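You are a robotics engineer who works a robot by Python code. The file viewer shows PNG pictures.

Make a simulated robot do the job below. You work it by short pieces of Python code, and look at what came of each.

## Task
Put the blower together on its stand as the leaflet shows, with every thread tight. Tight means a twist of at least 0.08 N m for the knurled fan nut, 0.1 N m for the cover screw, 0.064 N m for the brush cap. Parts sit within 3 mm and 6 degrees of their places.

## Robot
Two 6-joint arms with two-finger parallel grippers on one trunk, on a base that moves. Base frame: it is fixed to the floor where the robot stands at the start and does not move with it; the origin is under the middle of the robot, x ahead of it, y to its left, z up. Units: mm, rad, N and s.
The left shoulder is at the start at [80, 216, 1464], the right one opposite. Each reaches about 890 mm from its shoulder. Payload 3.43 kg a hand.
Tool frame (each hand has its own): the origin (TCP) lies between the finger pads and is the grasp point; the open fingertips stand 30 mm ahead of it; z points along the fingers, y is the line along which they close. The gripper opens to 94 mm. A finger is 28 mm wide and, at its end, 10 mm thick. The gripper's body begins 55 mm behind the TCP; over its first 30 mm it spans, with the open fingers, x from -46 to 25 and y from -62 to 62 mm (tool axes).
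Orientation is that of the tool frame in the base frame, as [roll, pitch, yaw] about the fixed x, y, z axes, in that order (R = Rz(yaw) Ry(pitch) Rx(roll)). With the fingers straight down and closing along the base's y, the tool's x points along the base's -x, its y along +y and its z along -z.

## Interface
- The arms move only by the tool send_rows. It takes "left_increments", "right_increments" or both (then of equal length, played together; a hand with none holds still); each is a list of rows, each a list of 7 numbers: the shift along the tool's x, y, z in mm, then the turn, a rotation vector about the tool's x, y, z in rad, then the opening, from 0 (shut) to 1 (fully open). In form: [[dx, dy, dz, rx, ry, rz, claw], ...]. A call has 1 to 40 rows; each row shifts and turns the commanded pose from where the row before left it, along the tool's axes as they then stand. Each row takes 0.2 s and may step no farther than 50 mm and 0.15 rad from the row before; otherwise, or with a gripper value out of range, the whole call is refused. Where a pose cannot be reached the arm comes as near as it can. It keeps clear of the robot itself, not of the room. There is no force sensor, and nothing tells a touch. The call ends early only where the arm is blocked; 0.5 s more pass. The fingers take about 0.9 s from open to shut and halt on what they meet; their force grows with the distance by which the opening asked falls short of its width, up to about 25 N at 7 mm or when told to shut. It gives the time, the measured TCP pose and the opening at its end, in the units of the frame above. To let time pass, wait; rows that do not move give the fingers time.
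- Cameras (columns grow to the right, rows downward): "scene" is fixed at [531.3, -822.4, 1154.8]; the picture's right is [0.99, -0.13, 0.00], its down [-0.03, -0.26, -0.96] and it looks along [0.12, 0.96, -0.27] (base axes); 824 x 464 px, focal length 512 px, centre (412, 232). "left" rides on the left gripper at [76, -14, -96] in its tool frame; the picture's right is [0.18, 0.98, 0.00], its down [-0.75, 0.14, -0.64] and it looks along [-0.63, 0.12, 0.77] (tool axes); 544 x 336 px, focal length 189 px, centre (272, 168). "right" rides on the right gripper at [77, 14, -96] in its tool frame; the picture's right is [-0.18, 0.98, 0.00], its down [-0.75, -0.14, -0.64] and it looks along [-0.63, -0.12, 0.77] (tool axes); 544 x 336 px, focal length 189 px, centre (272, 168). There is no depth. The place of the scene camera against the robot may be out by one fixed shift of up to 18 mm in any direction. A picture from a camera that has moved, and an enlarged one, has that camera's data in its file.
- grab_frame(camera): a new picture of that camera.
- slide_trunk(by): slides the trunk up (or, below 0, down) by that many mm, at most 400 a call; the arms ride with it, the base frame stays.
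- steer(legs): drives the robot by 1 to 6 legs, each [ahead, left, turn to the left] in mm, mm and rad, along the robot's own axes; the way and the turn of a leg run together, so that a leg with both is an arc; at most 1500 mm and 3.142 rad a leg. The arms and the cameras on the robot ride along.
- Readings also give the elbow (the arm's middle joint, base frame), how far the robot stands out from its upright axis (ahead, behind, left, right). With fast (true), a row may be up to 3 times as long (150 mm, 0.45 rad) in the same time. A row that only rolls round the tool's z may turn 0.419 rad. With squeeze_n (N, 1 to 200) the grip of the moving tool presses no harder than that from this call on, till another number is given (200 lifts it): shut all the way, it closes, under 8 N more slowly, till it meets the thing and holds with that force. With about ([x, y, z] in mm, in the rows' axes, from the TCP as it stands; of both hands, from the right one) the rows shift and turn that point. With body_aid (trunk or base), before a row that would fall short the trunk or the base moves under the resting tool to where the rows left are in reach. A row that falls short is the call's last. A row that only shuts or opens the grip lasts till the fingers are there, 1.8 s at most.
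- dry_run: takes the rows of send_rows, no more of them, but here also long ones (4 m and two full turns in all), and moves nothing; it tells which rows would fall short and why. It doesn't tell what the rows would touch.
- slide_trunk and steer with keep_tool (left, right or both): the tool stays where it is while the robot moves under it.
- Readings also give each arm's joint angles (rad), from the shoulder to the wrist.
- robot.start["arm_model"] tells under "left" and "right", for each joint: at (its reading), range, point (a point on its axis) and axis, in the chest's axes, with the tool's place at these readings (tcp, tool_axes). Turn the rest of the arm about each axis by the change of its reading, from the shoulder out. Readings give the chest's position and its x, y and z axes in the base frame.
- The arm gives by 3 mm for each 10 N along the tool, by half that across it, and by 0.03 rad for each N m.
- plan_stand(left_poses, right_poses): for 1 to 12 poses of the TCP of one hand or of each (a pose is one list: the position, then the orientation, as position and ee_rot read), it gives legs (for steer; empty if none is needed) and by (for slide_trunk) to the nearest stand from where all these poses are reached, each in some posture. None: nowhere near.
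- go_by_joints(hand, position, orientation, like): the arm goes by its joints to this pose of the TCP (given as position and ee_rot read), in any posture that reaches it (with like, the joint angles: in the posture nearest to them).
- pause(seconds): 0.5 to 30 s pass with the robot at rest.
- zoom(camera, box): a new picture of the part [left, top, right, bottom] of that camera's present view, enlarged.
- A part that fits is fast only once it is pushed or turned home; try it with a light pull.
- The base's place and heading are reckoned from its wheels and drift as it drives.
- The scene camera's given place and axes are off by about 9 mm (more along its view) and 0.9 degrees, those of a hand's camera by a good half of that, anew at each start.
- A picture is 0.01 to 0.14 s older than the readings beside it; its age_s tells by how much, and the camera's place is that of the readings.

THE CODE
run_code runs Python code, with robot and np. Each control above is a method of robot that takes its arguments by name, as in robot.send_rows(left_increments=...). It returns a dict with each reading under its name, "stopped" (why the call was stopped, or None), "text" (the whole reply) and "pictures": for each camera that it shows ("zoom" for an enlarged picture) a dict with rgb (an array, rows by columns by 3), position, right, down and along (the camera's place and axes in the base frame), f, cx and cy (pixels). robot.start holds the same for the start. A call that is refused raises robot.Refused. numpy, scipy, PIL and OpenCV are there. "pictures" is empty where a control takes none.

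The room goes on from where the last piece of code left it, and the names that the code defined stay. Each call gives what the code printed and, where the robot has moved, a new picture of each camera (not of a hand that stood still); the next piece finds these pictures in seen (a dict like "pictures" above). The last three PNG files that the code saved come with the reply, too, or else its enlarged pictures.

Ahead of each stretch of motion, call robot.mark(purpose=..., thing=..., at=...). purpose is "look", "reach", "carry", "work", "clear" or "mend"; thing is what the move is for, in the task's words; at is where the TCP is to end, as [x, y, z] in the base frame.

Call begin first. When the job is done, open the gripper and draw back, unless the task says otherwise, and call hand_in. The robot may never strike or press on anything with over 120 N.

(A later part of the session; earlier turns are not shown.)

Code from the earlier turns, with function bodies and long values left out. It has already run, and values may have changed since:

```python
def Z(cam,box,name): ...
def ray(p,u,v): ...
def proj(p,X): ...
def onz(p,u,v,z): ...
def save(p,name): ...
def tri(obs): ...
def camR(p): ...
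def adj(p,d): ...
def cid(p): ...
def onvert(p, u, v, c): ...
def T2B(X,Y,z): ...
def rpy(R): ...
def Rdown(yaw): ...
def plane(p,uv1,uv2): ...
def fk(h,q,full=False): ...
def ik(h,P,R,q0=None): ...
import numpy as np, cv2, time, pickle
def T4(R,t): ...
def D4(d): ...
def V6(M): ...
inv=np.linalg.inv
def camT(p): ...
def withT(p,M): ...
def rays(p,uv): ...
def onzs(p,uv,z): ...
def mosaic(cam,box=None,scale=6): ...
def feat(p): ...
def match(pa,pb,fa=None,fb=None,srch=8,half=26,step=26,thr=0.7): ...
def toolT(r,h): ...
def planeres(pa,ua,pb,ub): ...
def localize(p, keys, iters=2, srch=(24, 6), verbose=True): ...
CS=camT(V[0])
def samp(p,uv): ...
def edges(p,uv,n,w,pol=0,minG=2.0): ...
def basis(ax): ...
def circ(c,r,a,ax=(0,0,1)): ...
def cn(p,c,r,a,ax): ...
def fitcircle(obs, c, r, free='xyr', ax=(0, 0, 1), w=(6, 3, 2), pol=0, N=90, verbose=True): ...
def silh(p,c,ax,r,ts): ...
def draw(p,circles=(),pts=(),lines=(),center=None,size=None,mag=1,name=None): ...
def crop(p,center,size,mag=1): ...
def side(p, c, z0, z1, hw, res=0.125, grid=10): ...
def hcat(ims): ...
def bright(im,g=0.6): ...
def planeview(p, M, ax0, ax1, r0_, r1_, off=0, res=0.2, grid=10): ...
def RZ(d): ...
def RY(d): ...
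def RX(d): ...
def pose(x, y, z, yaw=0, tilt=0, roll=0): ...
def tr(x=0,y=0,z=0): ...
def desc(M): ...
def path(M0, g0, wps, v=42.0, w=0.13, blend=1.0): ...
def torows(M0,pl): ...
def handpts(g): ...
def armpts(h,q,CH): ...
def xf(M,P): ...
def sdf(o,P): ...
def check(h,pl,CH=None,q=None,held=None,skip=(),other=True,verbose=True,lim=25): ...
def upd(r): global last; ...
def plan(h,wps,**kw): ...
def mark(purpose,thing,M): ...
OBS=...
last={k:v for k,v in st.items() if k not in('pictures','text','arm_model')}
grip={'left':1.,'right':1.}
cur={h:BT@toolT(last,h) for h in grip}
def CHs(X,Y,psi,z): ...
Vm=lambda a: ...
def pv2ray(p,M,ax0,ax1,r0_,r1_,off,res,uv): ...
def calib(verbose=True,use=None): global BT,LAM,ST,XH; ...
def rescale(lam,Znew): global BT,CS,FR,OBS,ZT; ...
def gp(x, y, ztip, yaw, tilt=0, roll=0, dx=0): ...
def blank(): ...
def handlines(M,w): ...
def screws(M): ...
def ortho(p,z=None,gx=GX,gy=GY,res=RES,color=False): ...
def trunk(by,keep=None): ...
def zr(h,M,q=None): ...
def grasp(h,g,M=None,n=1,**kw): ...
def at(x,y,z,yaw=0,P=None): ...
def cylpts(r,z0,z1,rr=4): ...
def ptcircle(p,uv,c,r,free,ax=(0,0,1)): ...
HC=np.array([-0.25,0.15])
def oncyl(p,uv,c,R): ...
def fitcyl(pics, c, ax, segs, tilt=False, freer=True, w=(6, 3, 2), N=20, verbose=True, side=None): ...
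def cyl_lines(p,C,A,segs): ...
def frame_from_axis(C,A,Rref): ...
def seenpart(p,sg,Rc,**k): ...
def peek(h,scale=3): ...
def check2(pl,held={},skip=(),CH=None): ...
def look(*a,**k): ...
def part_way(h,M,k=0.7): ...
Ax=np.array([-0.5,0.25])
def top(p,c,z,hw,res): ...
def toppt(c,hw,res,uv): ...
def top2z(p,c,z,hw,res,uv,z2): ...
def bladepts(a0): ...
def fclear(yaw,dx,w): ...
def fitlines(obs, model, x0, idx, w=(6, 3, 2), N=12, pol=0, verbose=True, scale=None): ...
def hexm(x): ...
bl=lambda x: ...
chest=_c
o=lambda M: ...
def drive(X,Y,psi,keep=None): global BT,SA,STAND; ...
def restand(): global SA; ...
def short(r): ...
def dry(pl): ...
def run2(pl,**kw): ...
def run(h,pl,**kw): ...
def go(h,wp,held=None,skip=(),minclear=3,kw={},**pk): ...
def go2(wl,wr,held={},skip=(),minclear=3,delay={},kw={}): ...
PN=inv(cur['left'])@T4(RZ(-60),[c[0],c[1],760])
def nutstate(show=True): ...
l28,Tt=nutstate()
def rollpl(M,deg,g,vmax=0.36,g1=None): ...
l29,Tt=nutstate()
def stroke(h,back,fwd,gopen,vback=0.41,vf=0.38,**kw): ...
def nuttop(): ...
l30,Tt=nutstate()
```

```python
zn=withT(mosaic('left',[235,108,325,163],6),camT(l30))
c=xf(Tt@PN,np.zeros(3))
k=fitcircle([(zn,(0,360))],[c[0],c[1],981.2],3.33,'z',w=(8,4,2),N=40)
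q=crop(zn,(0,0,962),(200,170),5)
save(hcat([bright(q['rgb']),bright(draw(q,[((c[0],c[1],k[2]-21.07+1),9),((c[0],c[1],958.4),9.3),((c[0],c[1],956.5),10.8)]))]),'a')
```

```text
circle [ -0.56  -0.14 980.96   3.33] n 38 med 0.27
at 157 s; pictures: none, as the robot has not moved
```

View /workdir/runs/start0/a.png

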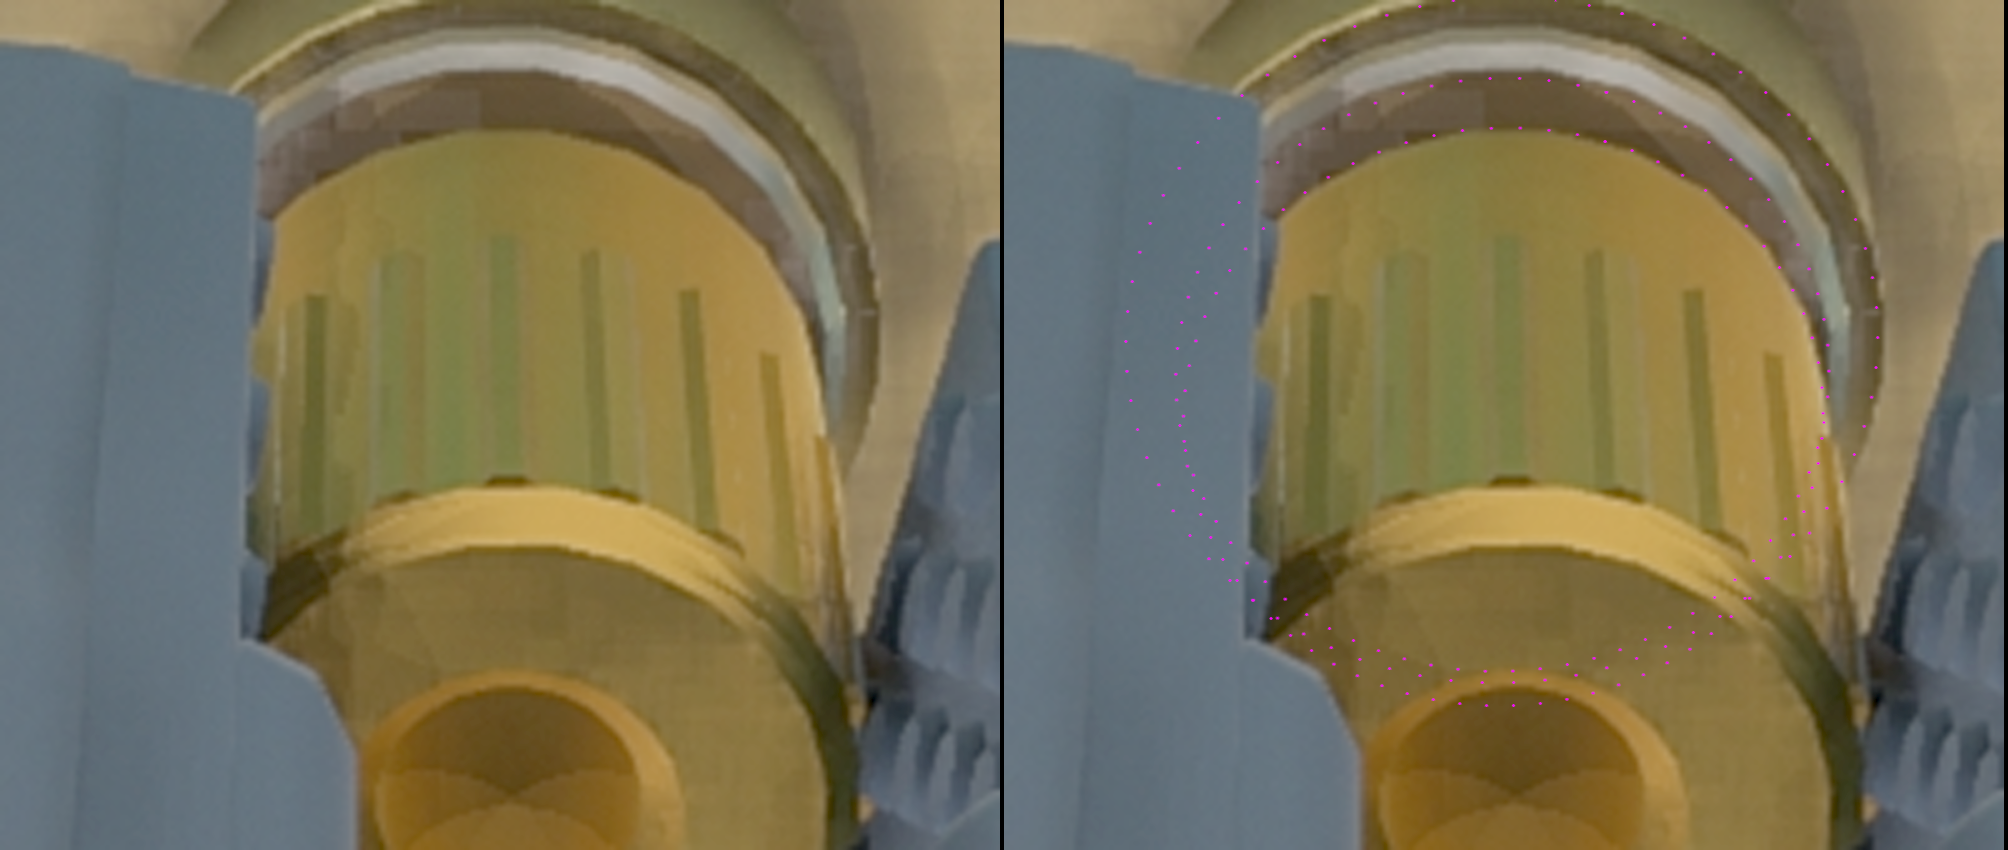

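```python
def blademodel(x):
    L=[]
    for k in range(9):
        a=np.radians(x[2]+40*k);d=a+np.radians(24.3);e=np.array([np.cos(d),np.sin(d),0]);n=np.array([-e[1],e[0],0])
        p=np.array([x[0]+24.3*np.cos(a),x[1]+24.3*np.sin(a),x[3]])
        for s_ in(1,-1): L.append((p+n*.85*s_,p+e*32+n*.85*s_))
    return L
zb=withT(mosaic('left',[200,45,360,175],6),camT(l30))
best=None
for a0 in np.arange(0,40,1.):
    L=blademodel([-0.4,0,a0,967.1]);U=np.array([proj(zb,(A_+B_)/2*1+(B_-A_)*t_) for (A_,B_),(C_,D_) in zip(L[::2],L[1::2]) for A_,B_ in [((A_+C_)/2,(B_+D_)/2)] for t_ in(-.3,0,.3)])
    sc_=samp(zb,U)[...,0].mean()
    if best is None or sc_>best[0]: best=(sc_,a0)
xb=fitlines([(zb,None)],blademodel,[-0.4,0,best[1],967.1],[0,1,2],w=(5,3,2))
save(draw(zb,lines=blademodel(xb)),'a')
def boxpts(x0,x1,y0,y1,z0,z1,st=2.):
    g=[np.linspace(a,b,max(2,int(abs(b-a)/st)+1)) for a,b in((x0,x1),(y0,y1),(z0,z1))]
    P=np.stack(np.meshgrid(*g,indexing='ij'),-1).reshape(-1,3)
    m=((P==P.min(0))|(P==P.max(0))).any(1);return np.c_[P[m],np.zeros(m.sum())]
def finehand(w,h):
    o=w/2;cy=14 if h=='right' else -14
    P=[boxpts(-14,14,s*o,s*(o+10),1,30) for s in(1,-1)]+[boxpts(-15,15,s*o,s*(o+15),-55,1,3) for s in(1,-1)]
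    P+=[boxpts(-27,27,-max(47,o+15),max(47,o+15),-103,-55,5),boxpts(-46,-27,-25,25,-98,-57,5),boxpts(66,101,cy-18,cy+18,-128,-94,5),boxpts(30,70,cy-14,cy+14,-132,-108,5)]
    a=np.linspace(0,2*np.pi,33);P+=[np.c_[36*np.cos(a),36*np.sin(a),np.full(33,z),np.zeros(33)] for z in(-105,-120,-135,-150,-175,-205,-230)]
    return np.vstack(P)
SW=[('c',0,0,27,971,1001),('c',0,0,32,1001,1056),('c',0,0,55,1056,1105),('c',0,0,106,1094,1133)]
FH=finehand(8,'right')
def holdpose(k,al,u,zc):
    a=np.radians(xb[2]+40*k);d=np.degrees(a)+24.3;e=np.array([np.cos(np.radians(d)),np.sin(np.radians(d))])
    c=xb[:2]+24.3*np.array([np.cos(a),np.sin(a)])+e*u
    return pose(c[0],c[1],zc,d+180,al)@tr(-14,0,-30),d+180
for al in (45,50,55,60):
    for u in (20,22,24,26):
        for zc in (961,963):
            M,d=holdpose(5,al,u,zc);P=xf(M,FH)
            print(al,u,zc,round(d%360),'rim',sdf(('t',*HC,63.9,68.3,931,972.7),P).min().round(1),[sdf(o,P).min().round(1) for o in SW])
```

```text
lines [ -0.68  -0.22  13.5  967.1 ] n 153 med 0.36
45 20 961 58 rim 3.4 [np.float64(-4.1), np.float64(7.8), np.float64(6.8), np.float64(0.1)]
45 20 963 58 rim 4.6 [np.float64(-4.1), np.float64(6.5), np.float64(6.8), np.float64(-1.9)]
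45 22 961 58 rim 1.9 [np.float64(-2.1), np.float64(9.3), np.float64(8.8), np.float64(0.1)]
45 22 963 58 rim 3.2 [np.float64(-2.1), np.float64(7.9), np.float64(8.8), np.float64(-1.9)]
45 24 961 58 rim 0.7 [np.float64(-0.1), np.float64(10.7), np.float64(10.8), np.float64(0.1)]
45 24 963 58 rim 2.1 [np.float64(-0.1), np.float64(9.3), np.float64(10.8), np.float64(-1.9)]
45 26 961 58 rim 0.0 [np.float64(1.9), np.float64(12.1), np.float64(12.8), np.float64(0.1)]
45 26 963 58 rim 0.6 [np.float64(1.9), np.float64(10.7), np.float64(12.8), np.float64(-1.9)]
50 20 961 58 rim 1.7 [np.float64(-2.3), np.float64(9.6), np.float64(15.8), np.float64(4.8)]
50 20 963 58 rim 3.0 [np.float64(-2.3), np.float64(8.0), np.float64(15.8), np.float64(2.8)]
50 22 961 58 rim 0.3 [np.float64(-0.3), np.float64(10.8), np.float64(17.8), np.float64(4.8)]
50 22 963 58 rim 1.9 [np.float64(-0.3), np.float64(9.3), np.float64(17.8), np.float64(2.8)]
50 24 961 58 rim -0.2 [np.float64(1.7), np.float64(12.1), np.float64(19.8), np.float64(4.8)]
50 24 963 58 rim 1.0 [np.float64(1.7), np.float64(10.6), np.float64(19.8), np.float64(2.8)]
50 26 961 58 rim -1.0 [np.float64(3.7), np.float64(13.4), np.float64(21.8), np.float64(5.2)]
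50 26 963 58 rim -0.4 [np.float64(3.7), np.float64(11.9), np.float64(21.8), np.float64(3.5)]
55 20 961 58 rim 0.2 [np.float64(-0.4), np.float64(10.9), np.float64(24.5), np.float64(12.6)]
55 20 963 58 rim 1.5 [np.float64(-0.4), np.float64(9.3), np.float64(24.5), np.float64(11.0)]
55 22 961 58 rim -0.7 [np.float64(1.6), np.float64(12.0), np.float64(26.5), np.float64(13.9)]
55 22 963 58 rim 0.8 [np.float64(1.6), np.float64(10.5), np.float64(26.5), np.float64(12.4)]
55 24 961 58 rim -1.0 [np.float64(3.6), np.float64(13.2), np.float64(28.5), np.float64(15.1)]
55 24 963 58 rim -0.2 [np.float64(3.6), np.float64(11.6), np.float64(28.5), np.float64(13.3)]
55 26 961 58 rim -2.2 [np.float64(5.6), np.float64(14.4), np.float64(30.5), np.float64(16.1)]
55 26 963 58 rim -1.3 [np.float64(5.6), np.float64(12.7), np.float64(30.5), np.float64(14.5)]
60 20 961 58 rim -1.3 [np.float64(1.7), np.float64(12.0), np.float64(33.0), np.float64(23.6)]
60 20 963 58 rim 0.3 [np.float64(1.7), np.float64(10.3), np.float64(33.0), np.float64(21.9)]
60 22 961 58 rim -1.6 [np.float64(3.7), np.float64(13.0), np.float64(35.0), np.float64(24.6)]
60 22 963 58 rim -0.4 [np.float64(3.7), np.float64(11.3), np.float64(35.0), np.float64(22.8)]
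60 24 961 58 rim -2.1 [np.float64(5.7), np.float64(14.0), np.float64(37.0), np.float64(25.5)]
60 24 963 58 rim -1.4 [np.float64(5.7), np.float64(12.3), np.float64(37.0), np.float64(23.8)]
60 26 961 58 rim -2.1 [np.float64(7.7), np.float64(15.0), np.float64(39.0), np.float64(26.6)]
60 26 963 58 rim -1.9 [np.float64(7.7), np.float64(13.3), np.float64(39.0), np.float64(24.9)]
at 157 s; pictures: a.png
```

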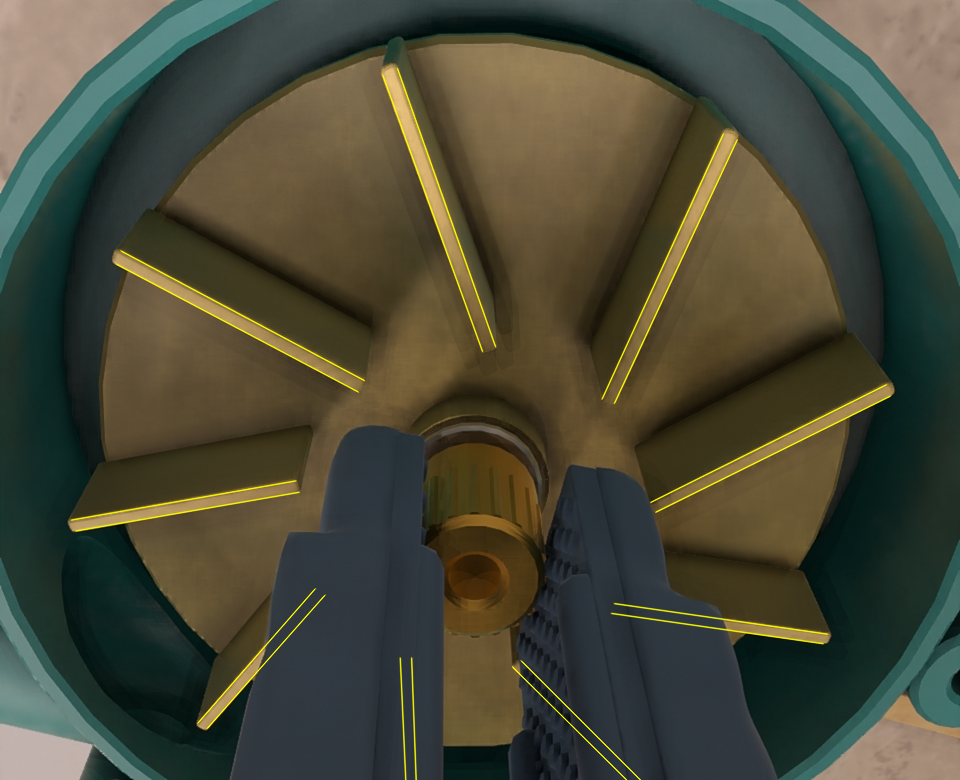

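```python
Hf,dH=holdpose(5,56,21.5,963.2);eo=-np.array([np.cos(np.radians(dH)),np.sin(np.radians(dH)),0])
def off(dr,dz): return tr(*(eo*dr+[0,0,dz]))@Hf
print(desc(Hf))
del OBS['shaft']
wp=[(pose(20,-215,1050,25,28),.3),(off(70,50),.12),(off(10,14),.12,.6)]
pl=plan('right',wp);ok,b,qs=check('right',pl+[(Hf,.12)]);print(dry({'right':pl+[(Hf,.12)]}))
RP=np.vstack([xf(Hf,FH[::3]),armpts('right',qs[-1],chest())])
LH=finehand(22,'left')[::3]
for yw in range(-175,156,30):
    Lp=xf(pose(*Ax,1001.3,yw),LH);print(yw,(np.linalg.norm(Lp[:,None,:3]-RP[None,:,:3],axis=2)-RP[None,:,3]).min().round(1),end='; ')
```

```text
p=[-41.48 -46.24 991.58] zaxis=[ 0.442  0.702 -0.559] yaw=57.80
right rows 17 unreach [] q_end [-0.64 -0.17  0.    1.74  0.48 -0.68 -0.59] maxdq 0.21 
  near {('hand', 'other'): (14.4, 16), ('hand', 'rim'): (1.6, 16), ('hand', 'lug2'): (24.2, 16)}
True
-175 5.0; -145 12.1; -115 13.2; -85 7.0; -55 5.0; -25 8.1; 5 4.6; 35 11.7; 65 13.2; 95 7.0; 125 5.0; 155 8.1;
at 157 s; pictures: scene
```

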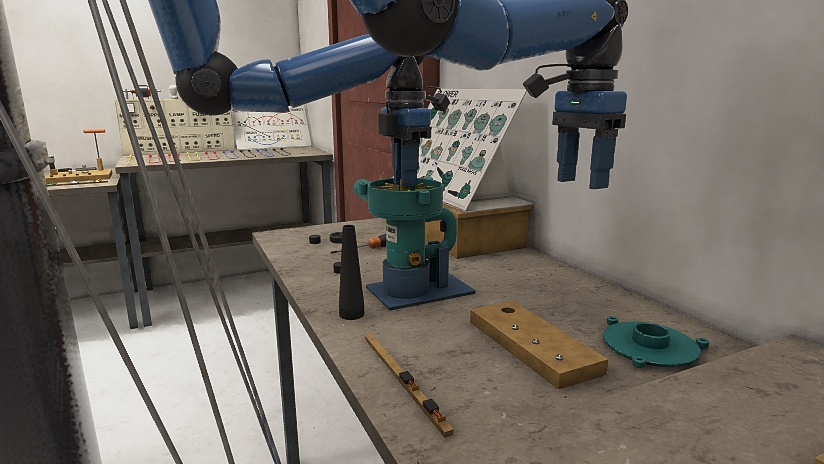

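```python
mark('reach','fan',Hf)
r=run('right',pl)
r37,Tt=peek('right')
sv=withT(mosaic('scene',[340,130,440,205],6),CS)
save(hcat([draw(sv,pts=screws(cur['right']),lines=handlines(cur['right'],11)),draw(r37,lines=blademodel(xb),center=(-20,-25,970),size=(600,450))]),'a')
```

```text
t 161.0 right read p=[ -46.09  -54.83 1005.81] zaxis=[ 0.443  0.699 -0.562] yaw=57.63 w 10.9
loc n 984 med 0.061 sd [0.02 0.01 0.01]
right seen p=[ -46.71  -53.96 1005.11] zaxis=[ 0.441  0.699 -0.563] yaw=57.73 diff(tool) [0.01 0.31 0.83] [0.    0.004 0.002]
at 161 s; pictures: scene, right, a.png
```

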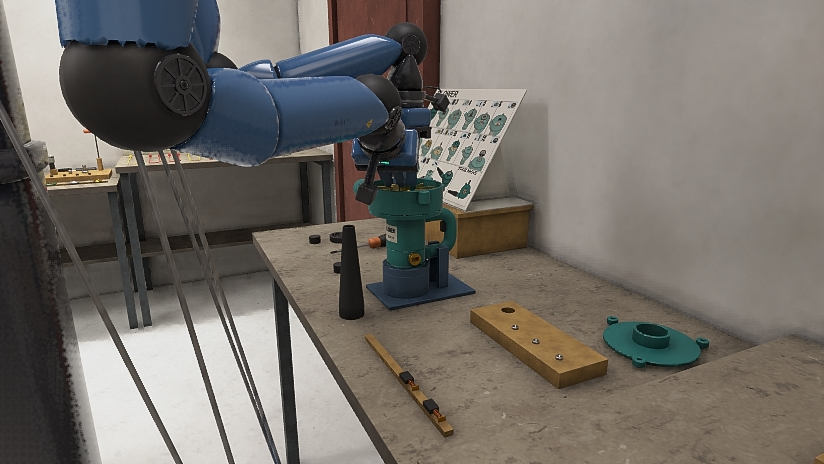

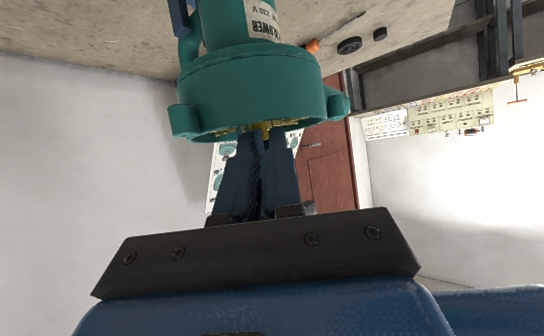

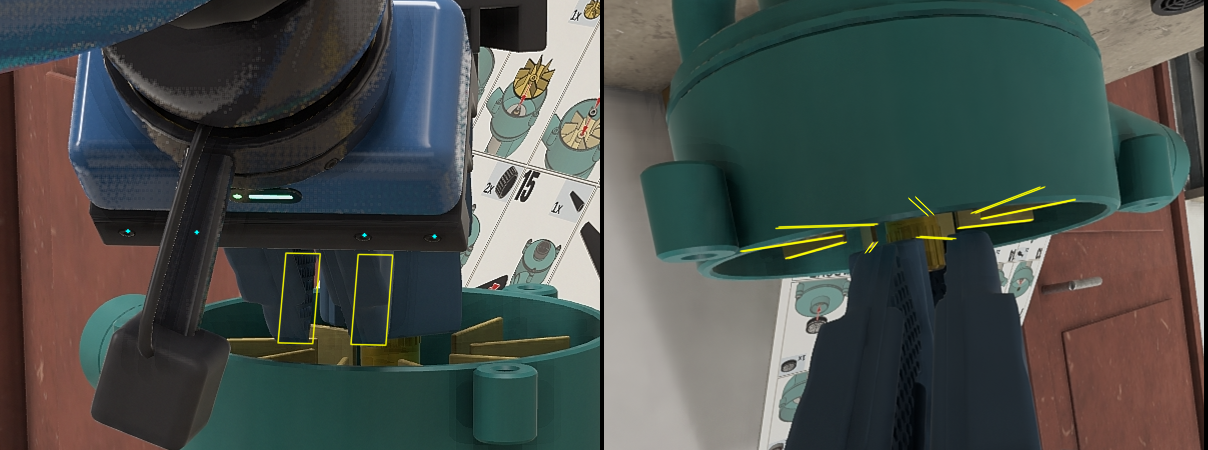

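```python
cur['right']=Tt
run('right',plan('right',[(Hf,.12,.15)]))
r38=look('right');print(V6(inv(Hf)@cur['right']), 'corner',xf(cur['right'],np.array([14.,0,30])))
grasp('right',0.0)
r39,THold=peek('right')
sv=withT(mosaic('scene',[360,160,440,205],6),CS)
save(hcat([draw(sv,lines=blademodel(xb)[10:12],mag=1.5),draw(r39,center=(-20,-25,970),size=(400,300),mag=1.35)]),'a')
```

```text
t 162.4 right read p=[-40.81 -47.6  991.81] zaxis=[ 0.444  0.703 -0.555] yaw=57.66 w 10.9
loc n 1006 med 0.054 sd [0.02 0.01 0.01]
right seen p=[-41.63 -46.22 991.51] zaxis=[ 0.443  0.704 -0.555] yaw=57.71 diff(tool) [ 0.09  0.13 -0.01] [-0.    -0.005  0.003]
[ 0.094  0.131 -0.006 -0.    -0.005  0.003] corner [-32.51  -31.663 963.207]
t 163.2 right read p=[-40.53 -47.38 991.41] zaxis=[ 0.442  0.704 -0.555] yaw=57.75 w 1.1
loc n 1005 med 0.054 sd [0.02 0.01 0.01]
right seen p=[-41.23 -45.94 991.2 ] zaxis=[ 0.443  0.704 -0.555] yaw=57.74 diff(tool) [ 0.   -0.19  0.54] [-0.001  0.     0.   ]
at 163 s; pictures: scene, right, a.png
```

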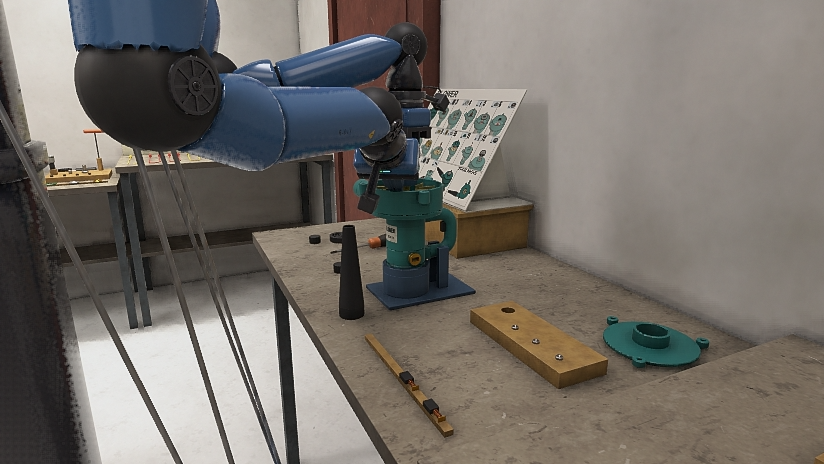

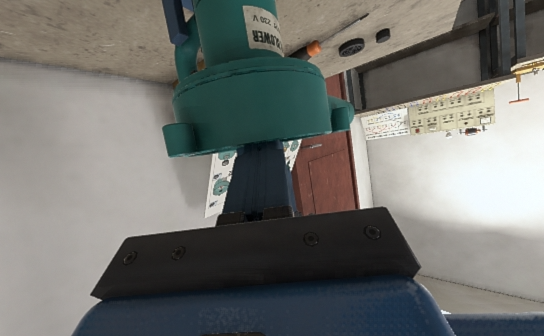

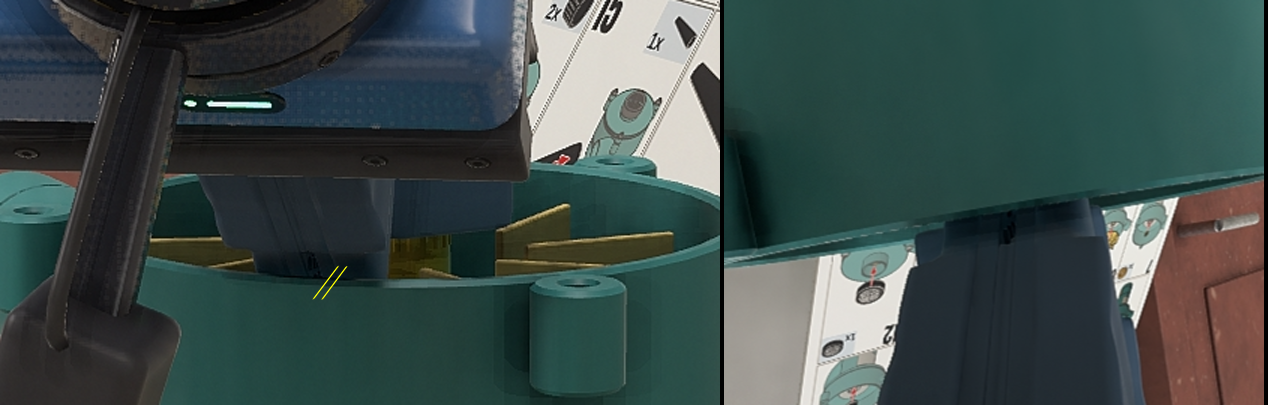

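```python
BP=bladepts(xb[2])
def stroke(h,back,fwd,gopen,vback=0.41,vf=0.38,**kw):
    M=cur[h];pl=[(M,gopen)] if grip[h]==0 else []
    pl+=rollpl(M,-back,gopen,vback);M=pl[-1][0];pl+=[(M,0.0)]+rollpl(M,fwd,0.0,vf)
    if dry({h:pl}): return run(h,pl,**kw)
def nutstate():
    p,Tt=peek('left');c=xf(Tt@PN,np.zeros(3))
    zn=withT(mosaic('left',[235,108,325,163],6),camT(p))
    k=fitcircle([(zn,(0,360))],[c[0],c[1],980.2],3.33,'z',w=(10,4,2),N=40);print('nut bottom',k[2]-21.07)
    q,Tr=peek('right');print('holder moved',V6(inv(THold)@Tr)[:3],last['right_grip_width'])
    save(hcat([bright(draw(zn,[(k[:3],3.33)],mag=1.2)),draw(p,pts=[np.r_[Ax+p_,967.1] for p_ in BP[1::9]],center=(0,0,965),size=(400,330),mag=1.2)]),'a')
    return p,Tt
mark('work','knurled fan nut',at(*Ax,958.5,150))
r=stroke('left',328,328,0.24)
l31,Tt=nutstate()
```

```text
t 172.2 left read p=[  -0.72   -0.23 1001.61] zaxis=[-0.003 -0.002 -1.   ] yaw=-173.77 w 17.0
loc n 1104 med 0.032 sd [0.01 0.01 0.  ]
left seen p=[  -0.87   -0.15 1002.77] zaxis=[-0.001 -0.002 -1.   ] yaw=-173.73 diff(tool) [-0.17  0.36 -1.5 ] [-0.002  0.    -0.006]
circle [ -0.67  -0.03 980.39   3.33] n 39 med 0.4
nut bottom 959.3207139702505
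loc n 1009 med 0.057 sd [0.02 0.01 0.01]
right seen p=[-41.6  -45.74 991.23] zaxis=[ 0.442  0.704 -0.555] yaw=57.71 diff(tool) [0.   0.23 0.51] [-0.001 -0.     0.001]
holder moved [-0.003  0.421 -0.035] 1.1
at 172 s; pictures: scene, a.png
```

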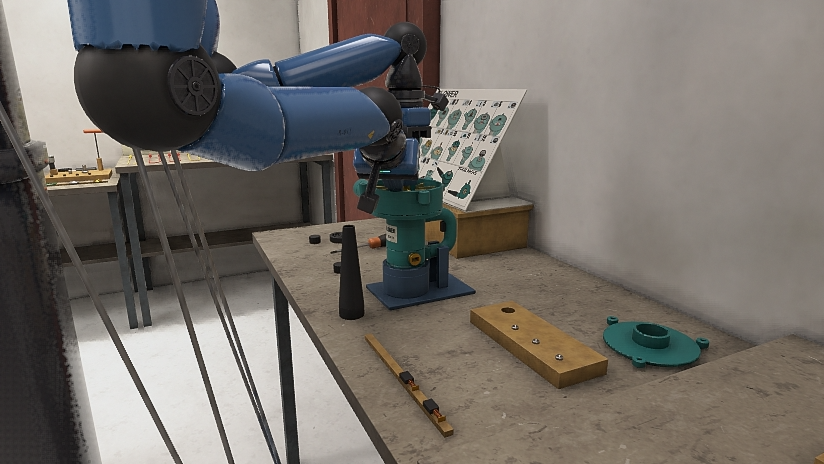

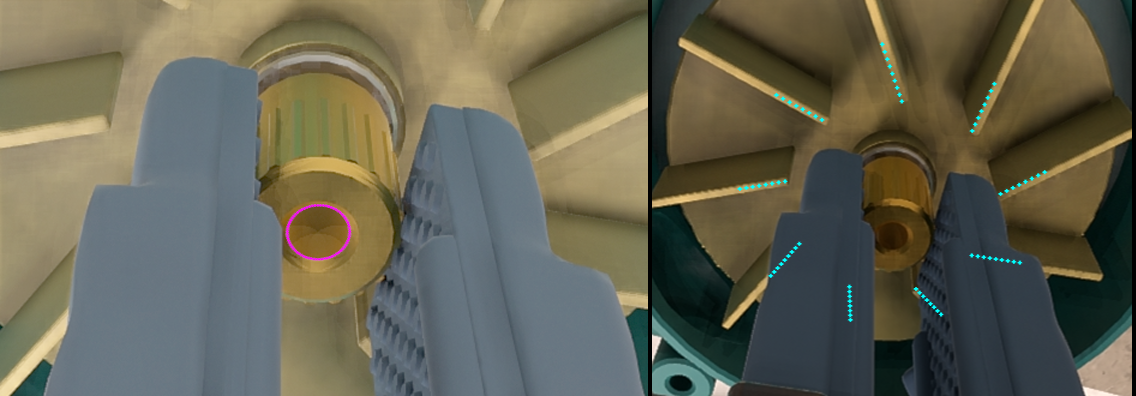

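```python
def stroke(h,back,fwd,gopen,dz=0,vback=0.41,vf=0.38,**kw):
    M=cur[h];pl=[(M,gopen)] if grip[h]==0 else []
    pl+=rollpl(M,-back,gopen,vback);M=pl[-1][0]
    if dz: M=M@tr(0,0,dz);pl+=[(M,gopen)]
    pl+=[(M,0.0)]+rollpl(M,fwd,0.0,vf)
    if dry({h:pl}): return run(h,pl,**kw)
r=stroke('left',328,328,0.24,dz=1.8)
l32,Tt=nutstate()
```

```text
t 181.0 left read p=[   0.29    0.6  1001.71] zaxis=[-0.004  0.002 -1.   ] yaw=-174.23 w 16.6
loc n 1106 med 0.032 sd [0.01 0.01 0.  ]
left seen p=[  -0.87   -0.14 1000.96] zaxis=[-0.003  0.002 -1.   ] yaw=-174.13 diff(tool) [-0.16  0.35 -1.5 ] [ 0.002 -0.001  0.001]
circle [ -0.76   0.12 980.06   3.33] n 40 med 0.37
nut bottom 958.9929073814801
loc n 1007 med 0.058 sd [0.02 0.01 0.01]
right seen p=[-41.42 -45.72 991.21] zaxis=[ 0.442  0.704 -0.555] yaw=57.72 diff(tool) [-0.04  0.09  0.61] [-0.001  0.     0.001]
holder moved [-0.046  0.277  0.067] 1.1
at 181 s; pictures: scene, a.png
```

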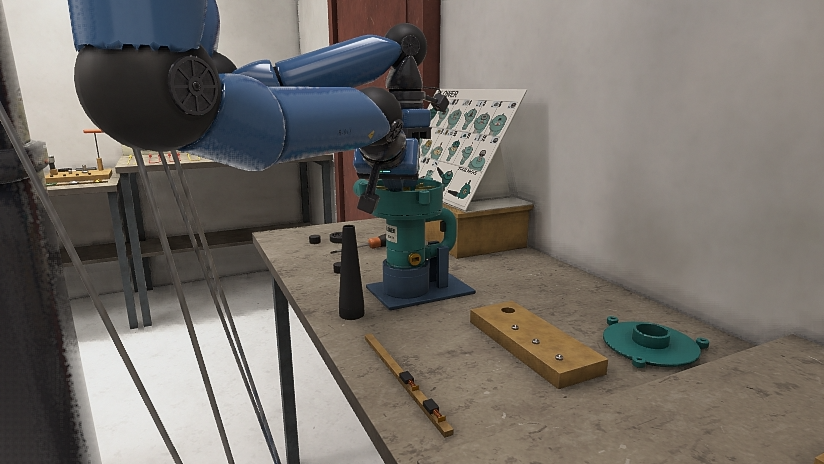

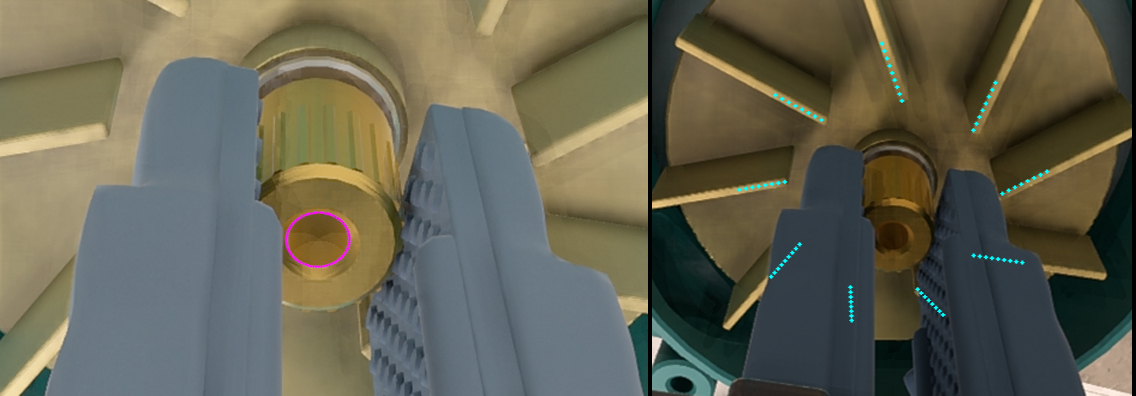

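```python
def gapview(p):
    return bright(crop(p,(-0.6,0,961),(70,50),7)['rgb'])
def gapprof(p):
    Tt=camT(p);d=Tt[:2,3]-np.array([-0.7,0]);a=np.arctan2(d[1],d[0])+np.radians(np.linspace(-20,20,15))
    rr=np.arange(7,12,.02);P=np.array([[-0.7+r_*np.cos(t),r_*np.sin(t),958.4] for r_ in rr for t in a])
    I=samp(p,proj(p,P)).reshape(len(rr),len(a),3).mean(1);y=np.log(I[:,0]/I[:,2]);g=I.mean(1)
    m=rr<9.2;e1=rr[m][np.argmin(np.gradient(y)[m])];m=(rr>e1+.15)&(rr<10);e2=rr[m][np.argmax(np.gradient(g)[m])];return e1,e2,e2-e1
for p in (l28,l29,l30,l31,l32): print(np.round(gapprof(p),2))
save(hcat([gapview(p) for p in (l30,l31,l32)]),'a')
```

```text
[7.1  9.36 2.26]
[ 8.04 10.    1.96]
[9.2  9.66 0.46]
[9.04 9.48 0.44]
[9.18 9.62 0.44]
at 181 s; pictures: a.png
```

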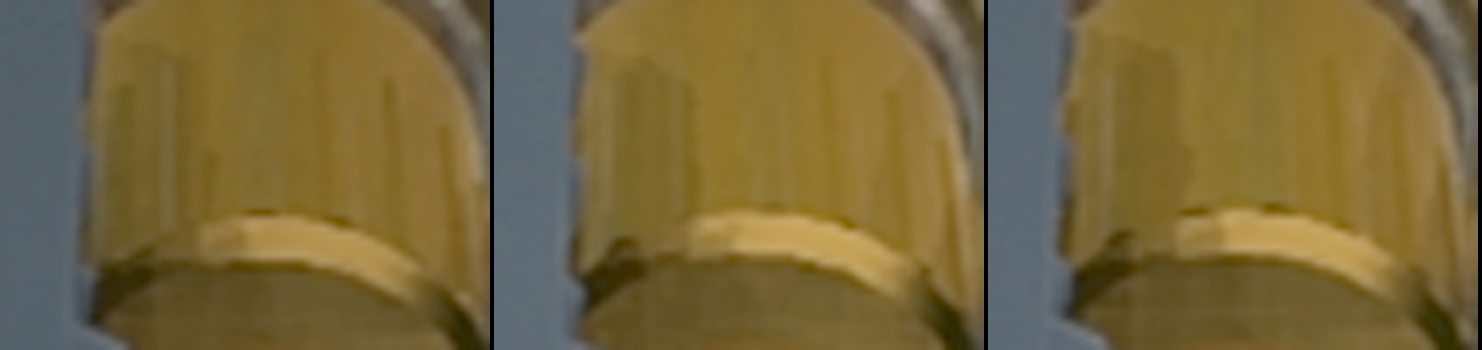

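```python
def foot(p):
    zn=withT(mosaic('left',[235,108,325,163],6),camT(p));q=crop(zn,(0,0,962),(200,170),5)
    return bright(q['rgb'][:420,200:900])
save(foot(l32),'a')
```

```text
at 181 s; pictures: a.png
```

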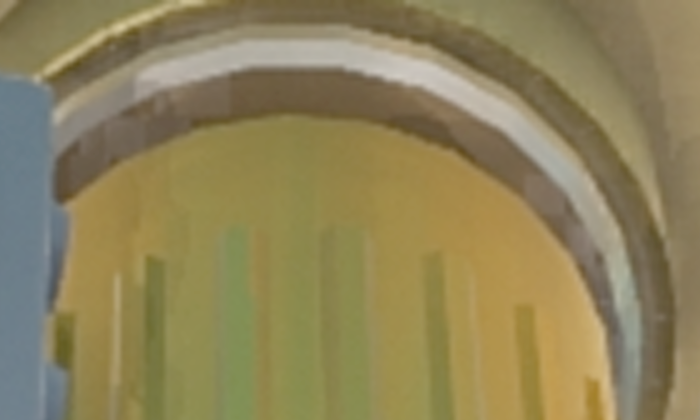

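```python
M=cur['left'];pl=[(M,.24)]+rollpl(M,-70,.24,.41);pl+=[(pl[-1][0],0.)]
run('left',pl,squeeze_n=200)
za=mosaic('left',[235,108,325,163],6);q,Ta=peek('right');print('holder',V6(inv(THold)@Ta)[:3])
run('left',rollpl(cur['left'],50,0,.2))
zb_=mosaic('left',[235,108,325,163],6);q,Tb=peek('right');print('holder',V6(inv(THold)@Tb)[:3],last['right_grip_width'])
l33,Tt=peek('left')
save(np.vstack([hcat([bright(cv2.resize(z['rgb'][30:290,180:360],None,fx=3,fy=3,interpolation=cv2.INTER_CUBIC)) for z in (za,zb_)])]),'a')
save(draw(l33,pts=[np.r_[Ax+p_,967.1] for p_ in BP[1::9]],center=(0,0,965),size=(400,330),mag=1.2),'b')
```

```text
t 183.5 left read p=[  -0.51    1.39 1001.21] zaxis=[-0.002 -0.003 -1.   ] yaw=-103.99 w 16.6
loc n 1010 med 0.06 sd [0.02 0.01 0.01]
right seen p=[-41.66 -46.02 991.18] zaxis=[ 0.442  0.704 -0.556] yaw=57.72 diff(tool) [0.19 0.13 0.31] [-0.001  0.001  0.001]
holder [ 0.186  0.317 -0.233]
t 185.0 left read p=[   0.46   -1.14 1001.71] zaxis=[ 0.001  0.002 -1.   ] yaw=-153.60 w 16.5
loc n 1011 med 0.057 sd [0.02 0.01 0.01]
right seen p=[-41.72 -45.67 991.25] zaxis=[ 0.443  0.704 -0.555] yaw=57.67 diff(tool) [-0.01  0.37  0.49] [-0.001  0.     0.002]
holder [-0.014  0.554 -0.052] 1.1
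loc n 745 med 0.032 sd [0.01 0.01 0.01]
left seen p=[  -0.59   -0.62 1001.05] zaxis=[ 0.001  0.001 -1.   ] yaw=-153.50 diff(tool) [-0.23  0.83 -1.58] [-0.     0.003 -0.01 ]
at 185 s; pictures: scene, left, a.png, b.png
```

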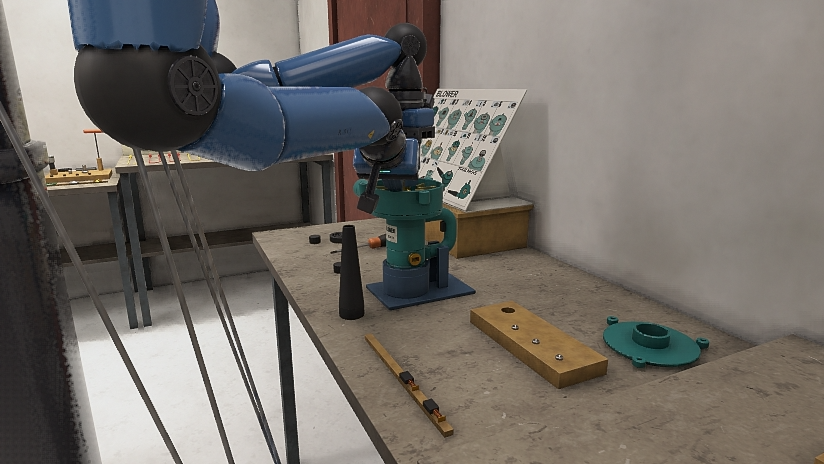

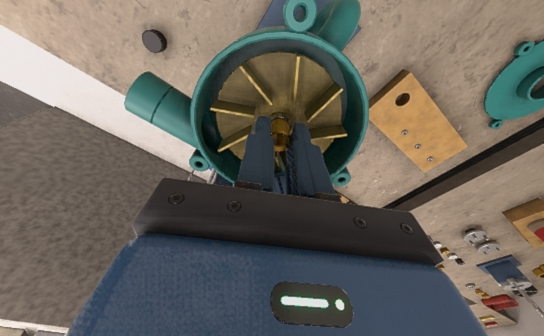

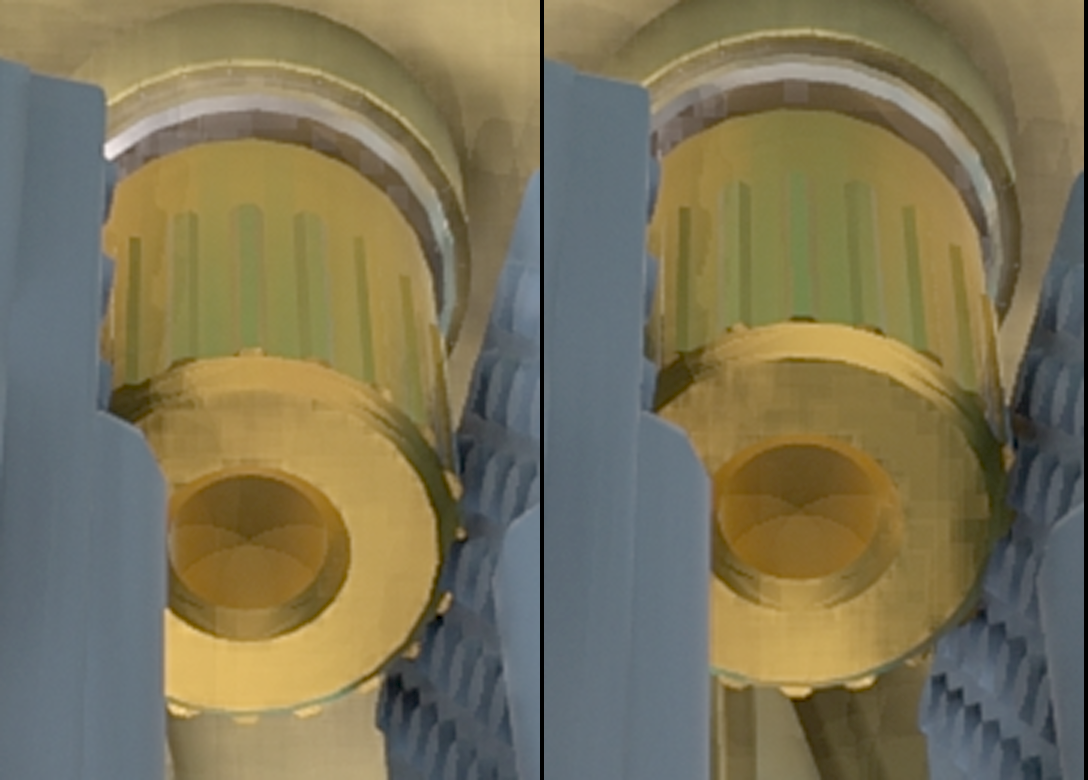

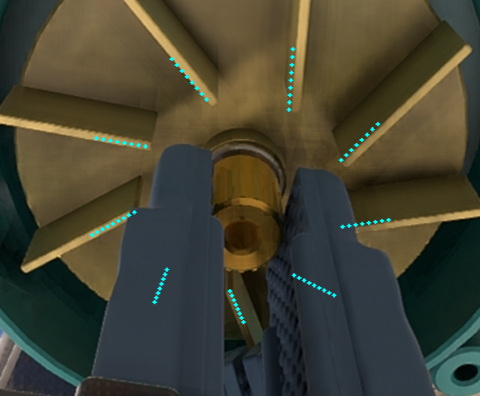

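```python
run('left',rollpl(cur['left'],9,0,.1))
zc_=mosaic('left',[235,108,325,163],6);q,Tb=peek('right');print('holder',V6(inv(THold)@Tb)[:3],last['right_grip_width'])
l34,Tt=peek('left')
save(np.vstack([hcat([bright(cv2.resize(z['rgb'][30:290,180:360],None,fx=3,fy=3,interpolation=cv2.INTER_CUBIC)) for z in (zb_,zc_)])]),'a')
```

```text
t 186.0 left read p=[   0.61   -0.66 1001.71] zaxis=[-0.005  0.    -1.   ] yaw=-163.00 w 16.5
loc n 1008 med 0.056 sd [0.02 0.01 0.01]
right seen p=[-41.25 -45.98 991.19] zaxis=[ 0.442  0.704 -0.555] yaw=57.74 diff(tool) [ 0.04 -0.19  0.51] [-0.001  0.     0.   ]
holder [ 0.034 -0.001 -0.032] 1.1
loc n 932 med 0.029 sd [0.01 0.01 0.  ]
left seen p=[  -0.48   -0.16 1001.02] zaxis=[-0.006  0.    -1.   ] yaw=-163.05 diff(tool) [ 0.14  0.44 -1.56] [ 0.002 -0.004 -0.   ]
at 186 s; pictures: scene, left, a.png
```

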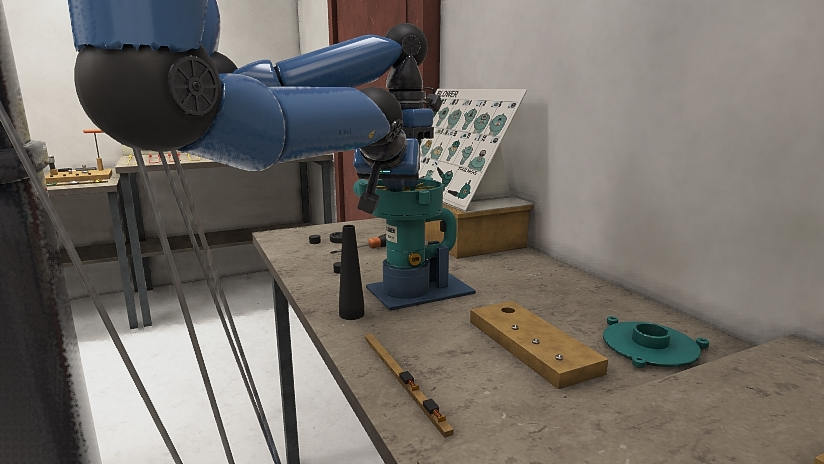

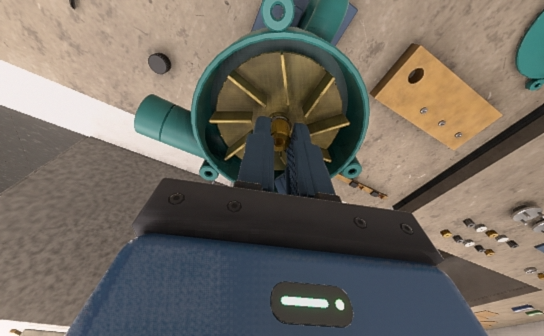

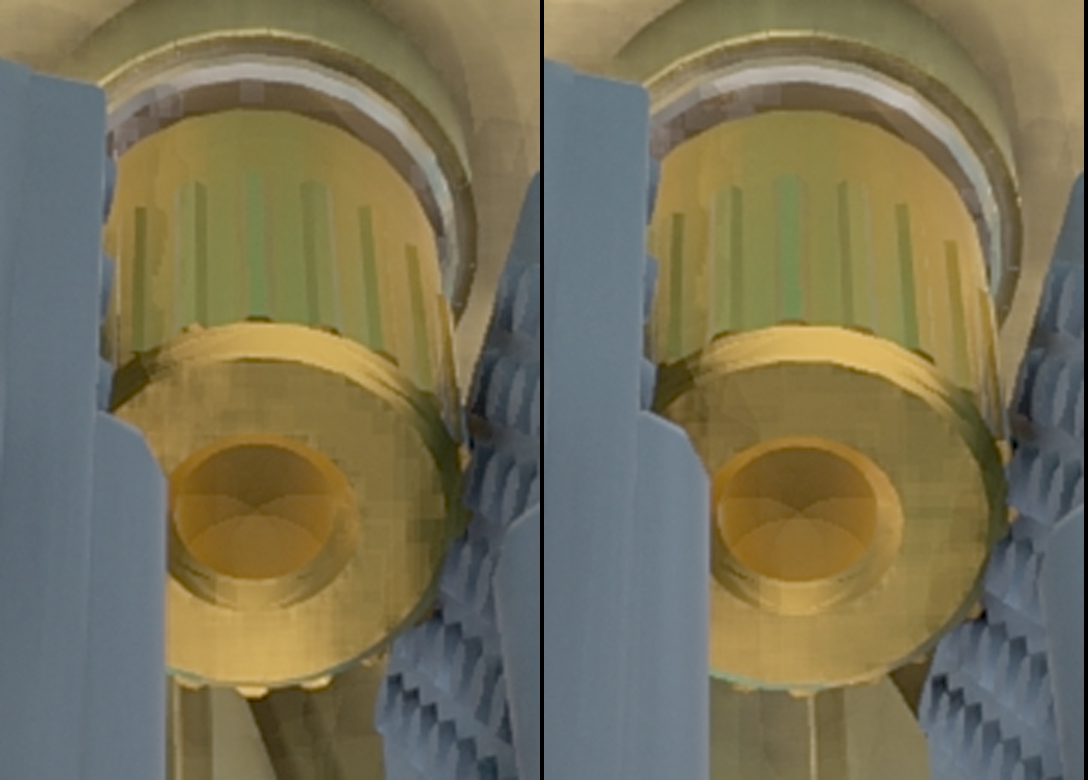

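```python
def nutpic():
    p,Tt=peek('left');return withT(mosaic('left',[235,108,325,163],6),camT(p)),p
def arc(p,half):
    a=np.degrees(np.arctan2(p['position'][1],p['position'][0]));return (a-half,a+half)
run('left',[(cur['left'],.24)]);n1,p1=nutpic()
run('left',rollpl(cur['left'],-165,.24,.41));n2,p2=nutpic()
k=fitcircle([(n1,(0,360)),(n2,(0,360))],[-.6,0,980.3],3.33,'xyz',w=(12,5,2),N=40);print('nut bottom',k[2]-21.07)
kw_=fitcircle([(n1,arc(n1,35)),(n2,arc(n2,35))],[-.6,0,958.5],9.45,'xyz',w=(4,2),N=30,pol=1)
kh=fitcircle([(n1,arc(n1,45)),(n2,arc(n2,45))],[-.6,0,956.5],10.9,'xyz',w=(4,2),N=30)
cs=[(k[:3],3.33),((k[0],k[1],k[2]-20.07),8.95),(kw_[:3],kw_[3]),(kh[:3],kh[3])]
save(hcat([bright(draw(n,cs,center=(0,0,970),size=(190,260),mag=3)) for n in (n1,n2)]),'a')
```

```text
t 186.8 left read p=[  -0.62   -0.58 1000.21] zaxis=[-0.007  0.002 -1.   ] yaw=-163.06 w 22.6
loc n 919 med 0.029 sd [0.01 0.01 0.  ]
left seen p=[  -1.43    0.44 1000.53] zaxis=[-0.007  0.    -1.   ] yaw=-163.11 diff(tool) [-0.6  -0.41 -1.06] [ 0.002 -0.005  0.001]
t 189.2 left read p=[   0.48    0.22 1000.11] zaxis=[-0.006  0.003 -1.   ] yaw=1.91 w 22.6
loc n 1062 med 0.035 sd [0.01 0.01 0.  ]
left seen p=[  -0.68    0.35 1000.77] zaxis=[-0.004  0.004 -1.   ] yaw=1.76 diff(tool) [-0.07  0.13 -1.3 ] [-0.004  0.003  0.003]
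circle [ -0.8   -0.08 980.01   3.33] n 77 med 0.31
nut bottom 958.9445961160437
circle [ -0.64   0.1  958.44   9.45] n 60 med 0.15
circle [ -0.77  -0.14 956.32  10.9 ] n 57 med 0.1
at 189 s; pictures: scene, left, a.png
```

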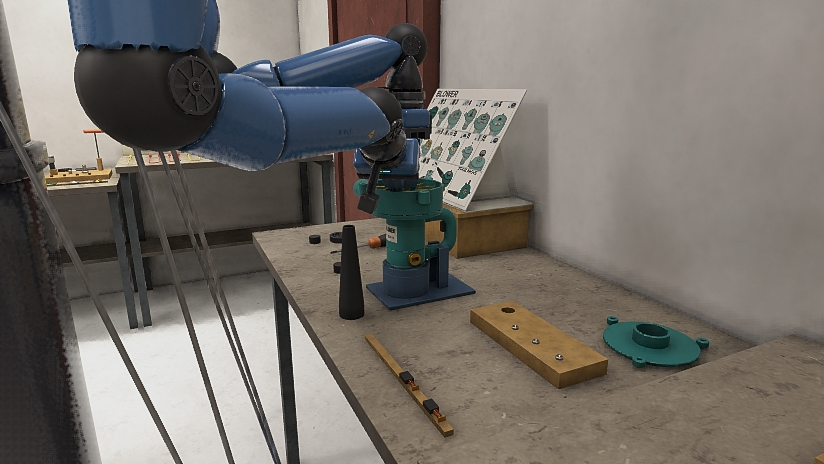

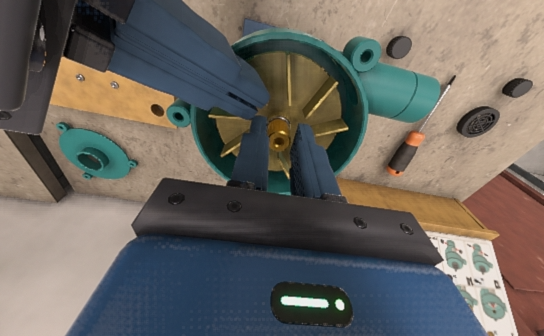

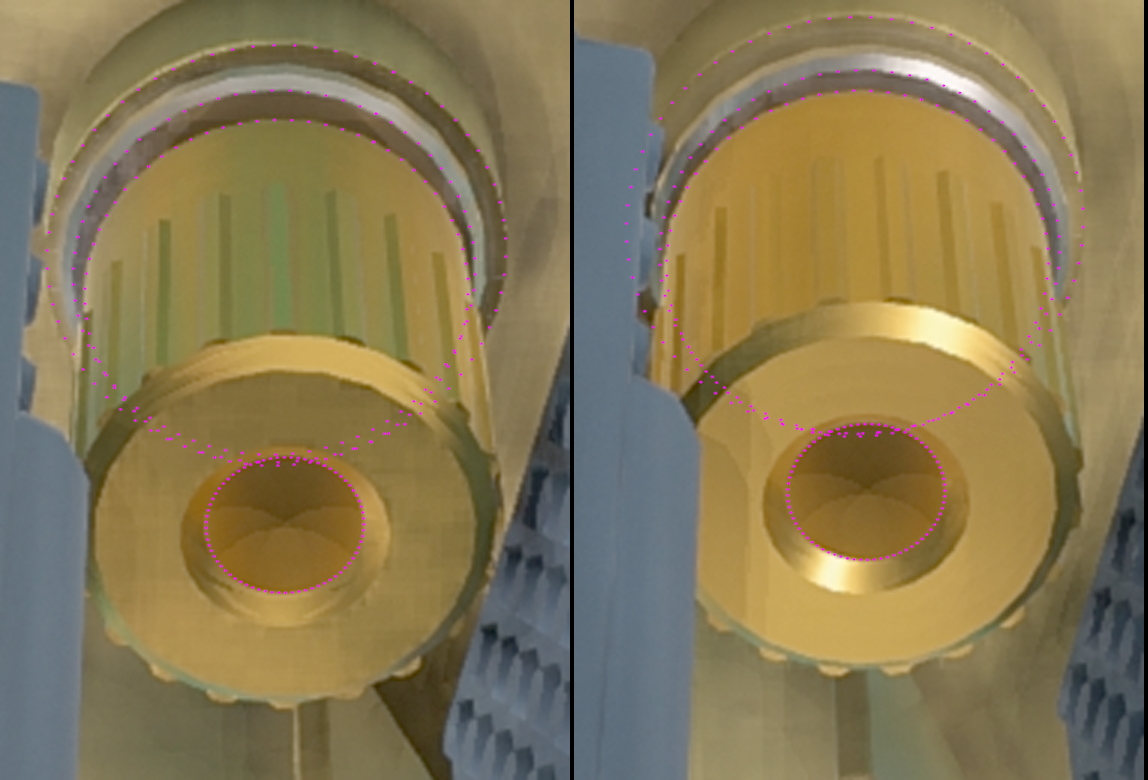

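```python
def unwrap(n,c):
    a0=np.degrees(np.arctan2(n['position'][1]-c[1],n['position'][0]-c[0]))
    A_,Z_=np.meshgrid(np.radians(np.arange(110,235,.125)),np.arange(982,968,-.125))
    P=np.stack([c[0]+9.1*np.cos(A_),c[1]+9.1*np.sin(A_),Z_],-1)
    uv=(proj(n,P.reshape(-1,3))-.5).reshape(A_.shape+(2,)).astype(np.float32)
    im=bright(cv2.remap(n['rgb'],uv[...,0],uv[...,1],cv2.INTER_CUBIC));im[::4,::72]=(255,0,255);return im
def nutxy(n): return fitcircle([(n,(0,360))],[-.7,0,980.01],3.33,'xy',w=(12,5,2),N=40,verbose=False)[:2]
U=[unwrap(n2,nutxy(n2))]
run('left',[(cur['left'],0.)])
for k_ in range(3):
    run('left',rollpl(cur['left'],7,0,.1));n,p=nutpic();c=nutxy(n);print(c);U.append(unwrap(n,c))
    print(fitlines([(p,[8,9,6,7,10,11,4,5])],blademodel,xb,[0,1,2],w=(4,2),verbose=False))
save(np.vstack(U),'a')
```

```text
t 189.9 left read p=[   0.73    0.04 1000.01] zaxis=[-0.006  0.003 -1.   ] yaw=1.91 w 16.8
t 191.2 left read p=[   0.7     0.26 1000.01] zaxis=[-0.005  0.002 -1.   ] yaw=-4.97 w 16.8
loc n 760 med 0.033 sd [0.01 0.01 0.  ]
left seen p=[  -0.51    0.43 1000.77] zaxis=[-0.005  0.003 -1.   ] yaw=-4.95 diff(tool) [-0.22  0.23 -1.31] [-0.002  0.004 -0.002]
[-0.869  0.382]
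[ -0.932   0.376  13.678 967.1  ]
t 192.1 left read p=[   0.96    0.07 1000.01] zaxis=[-0.007  0.005 -1.   ] yaw=-12.19 w 16.8
loc n 534 med 0.033 sd [0.01 0.02 0.01]
left seen p=[  -0.26    0.18 1000.77] zaxis=[-0.006  0.005 -1.   ] yaw=-11.96 diff(tool) [-0.49  0.06 -1.31] [-0.004  0.005 -0.002]
[-0.634  0.202]
[ -0.729   0.069  13.61  967.1  ]
t 193.1 left read p=[   0.04   -0.48 1001.51] zaxis=[-0.01   0.003 -1.   ] yaw=-18.84 w 16.8
loc n 393 med 0.04 sd [0.02 0.03 0.01]
left seen p=[  -0.09    0.29 1000.72] zaxis=[-0.007  0.003 -1.   ] yaw=-18.86 diff(tool) [-0.59  0.28 -1.26] [-0.001  0.006 -0.004]
[-0.545  0.301]
[ -0.587   0.261  13.475 967.1  ]
at 193 s; pictures: scene, left, a.png
```

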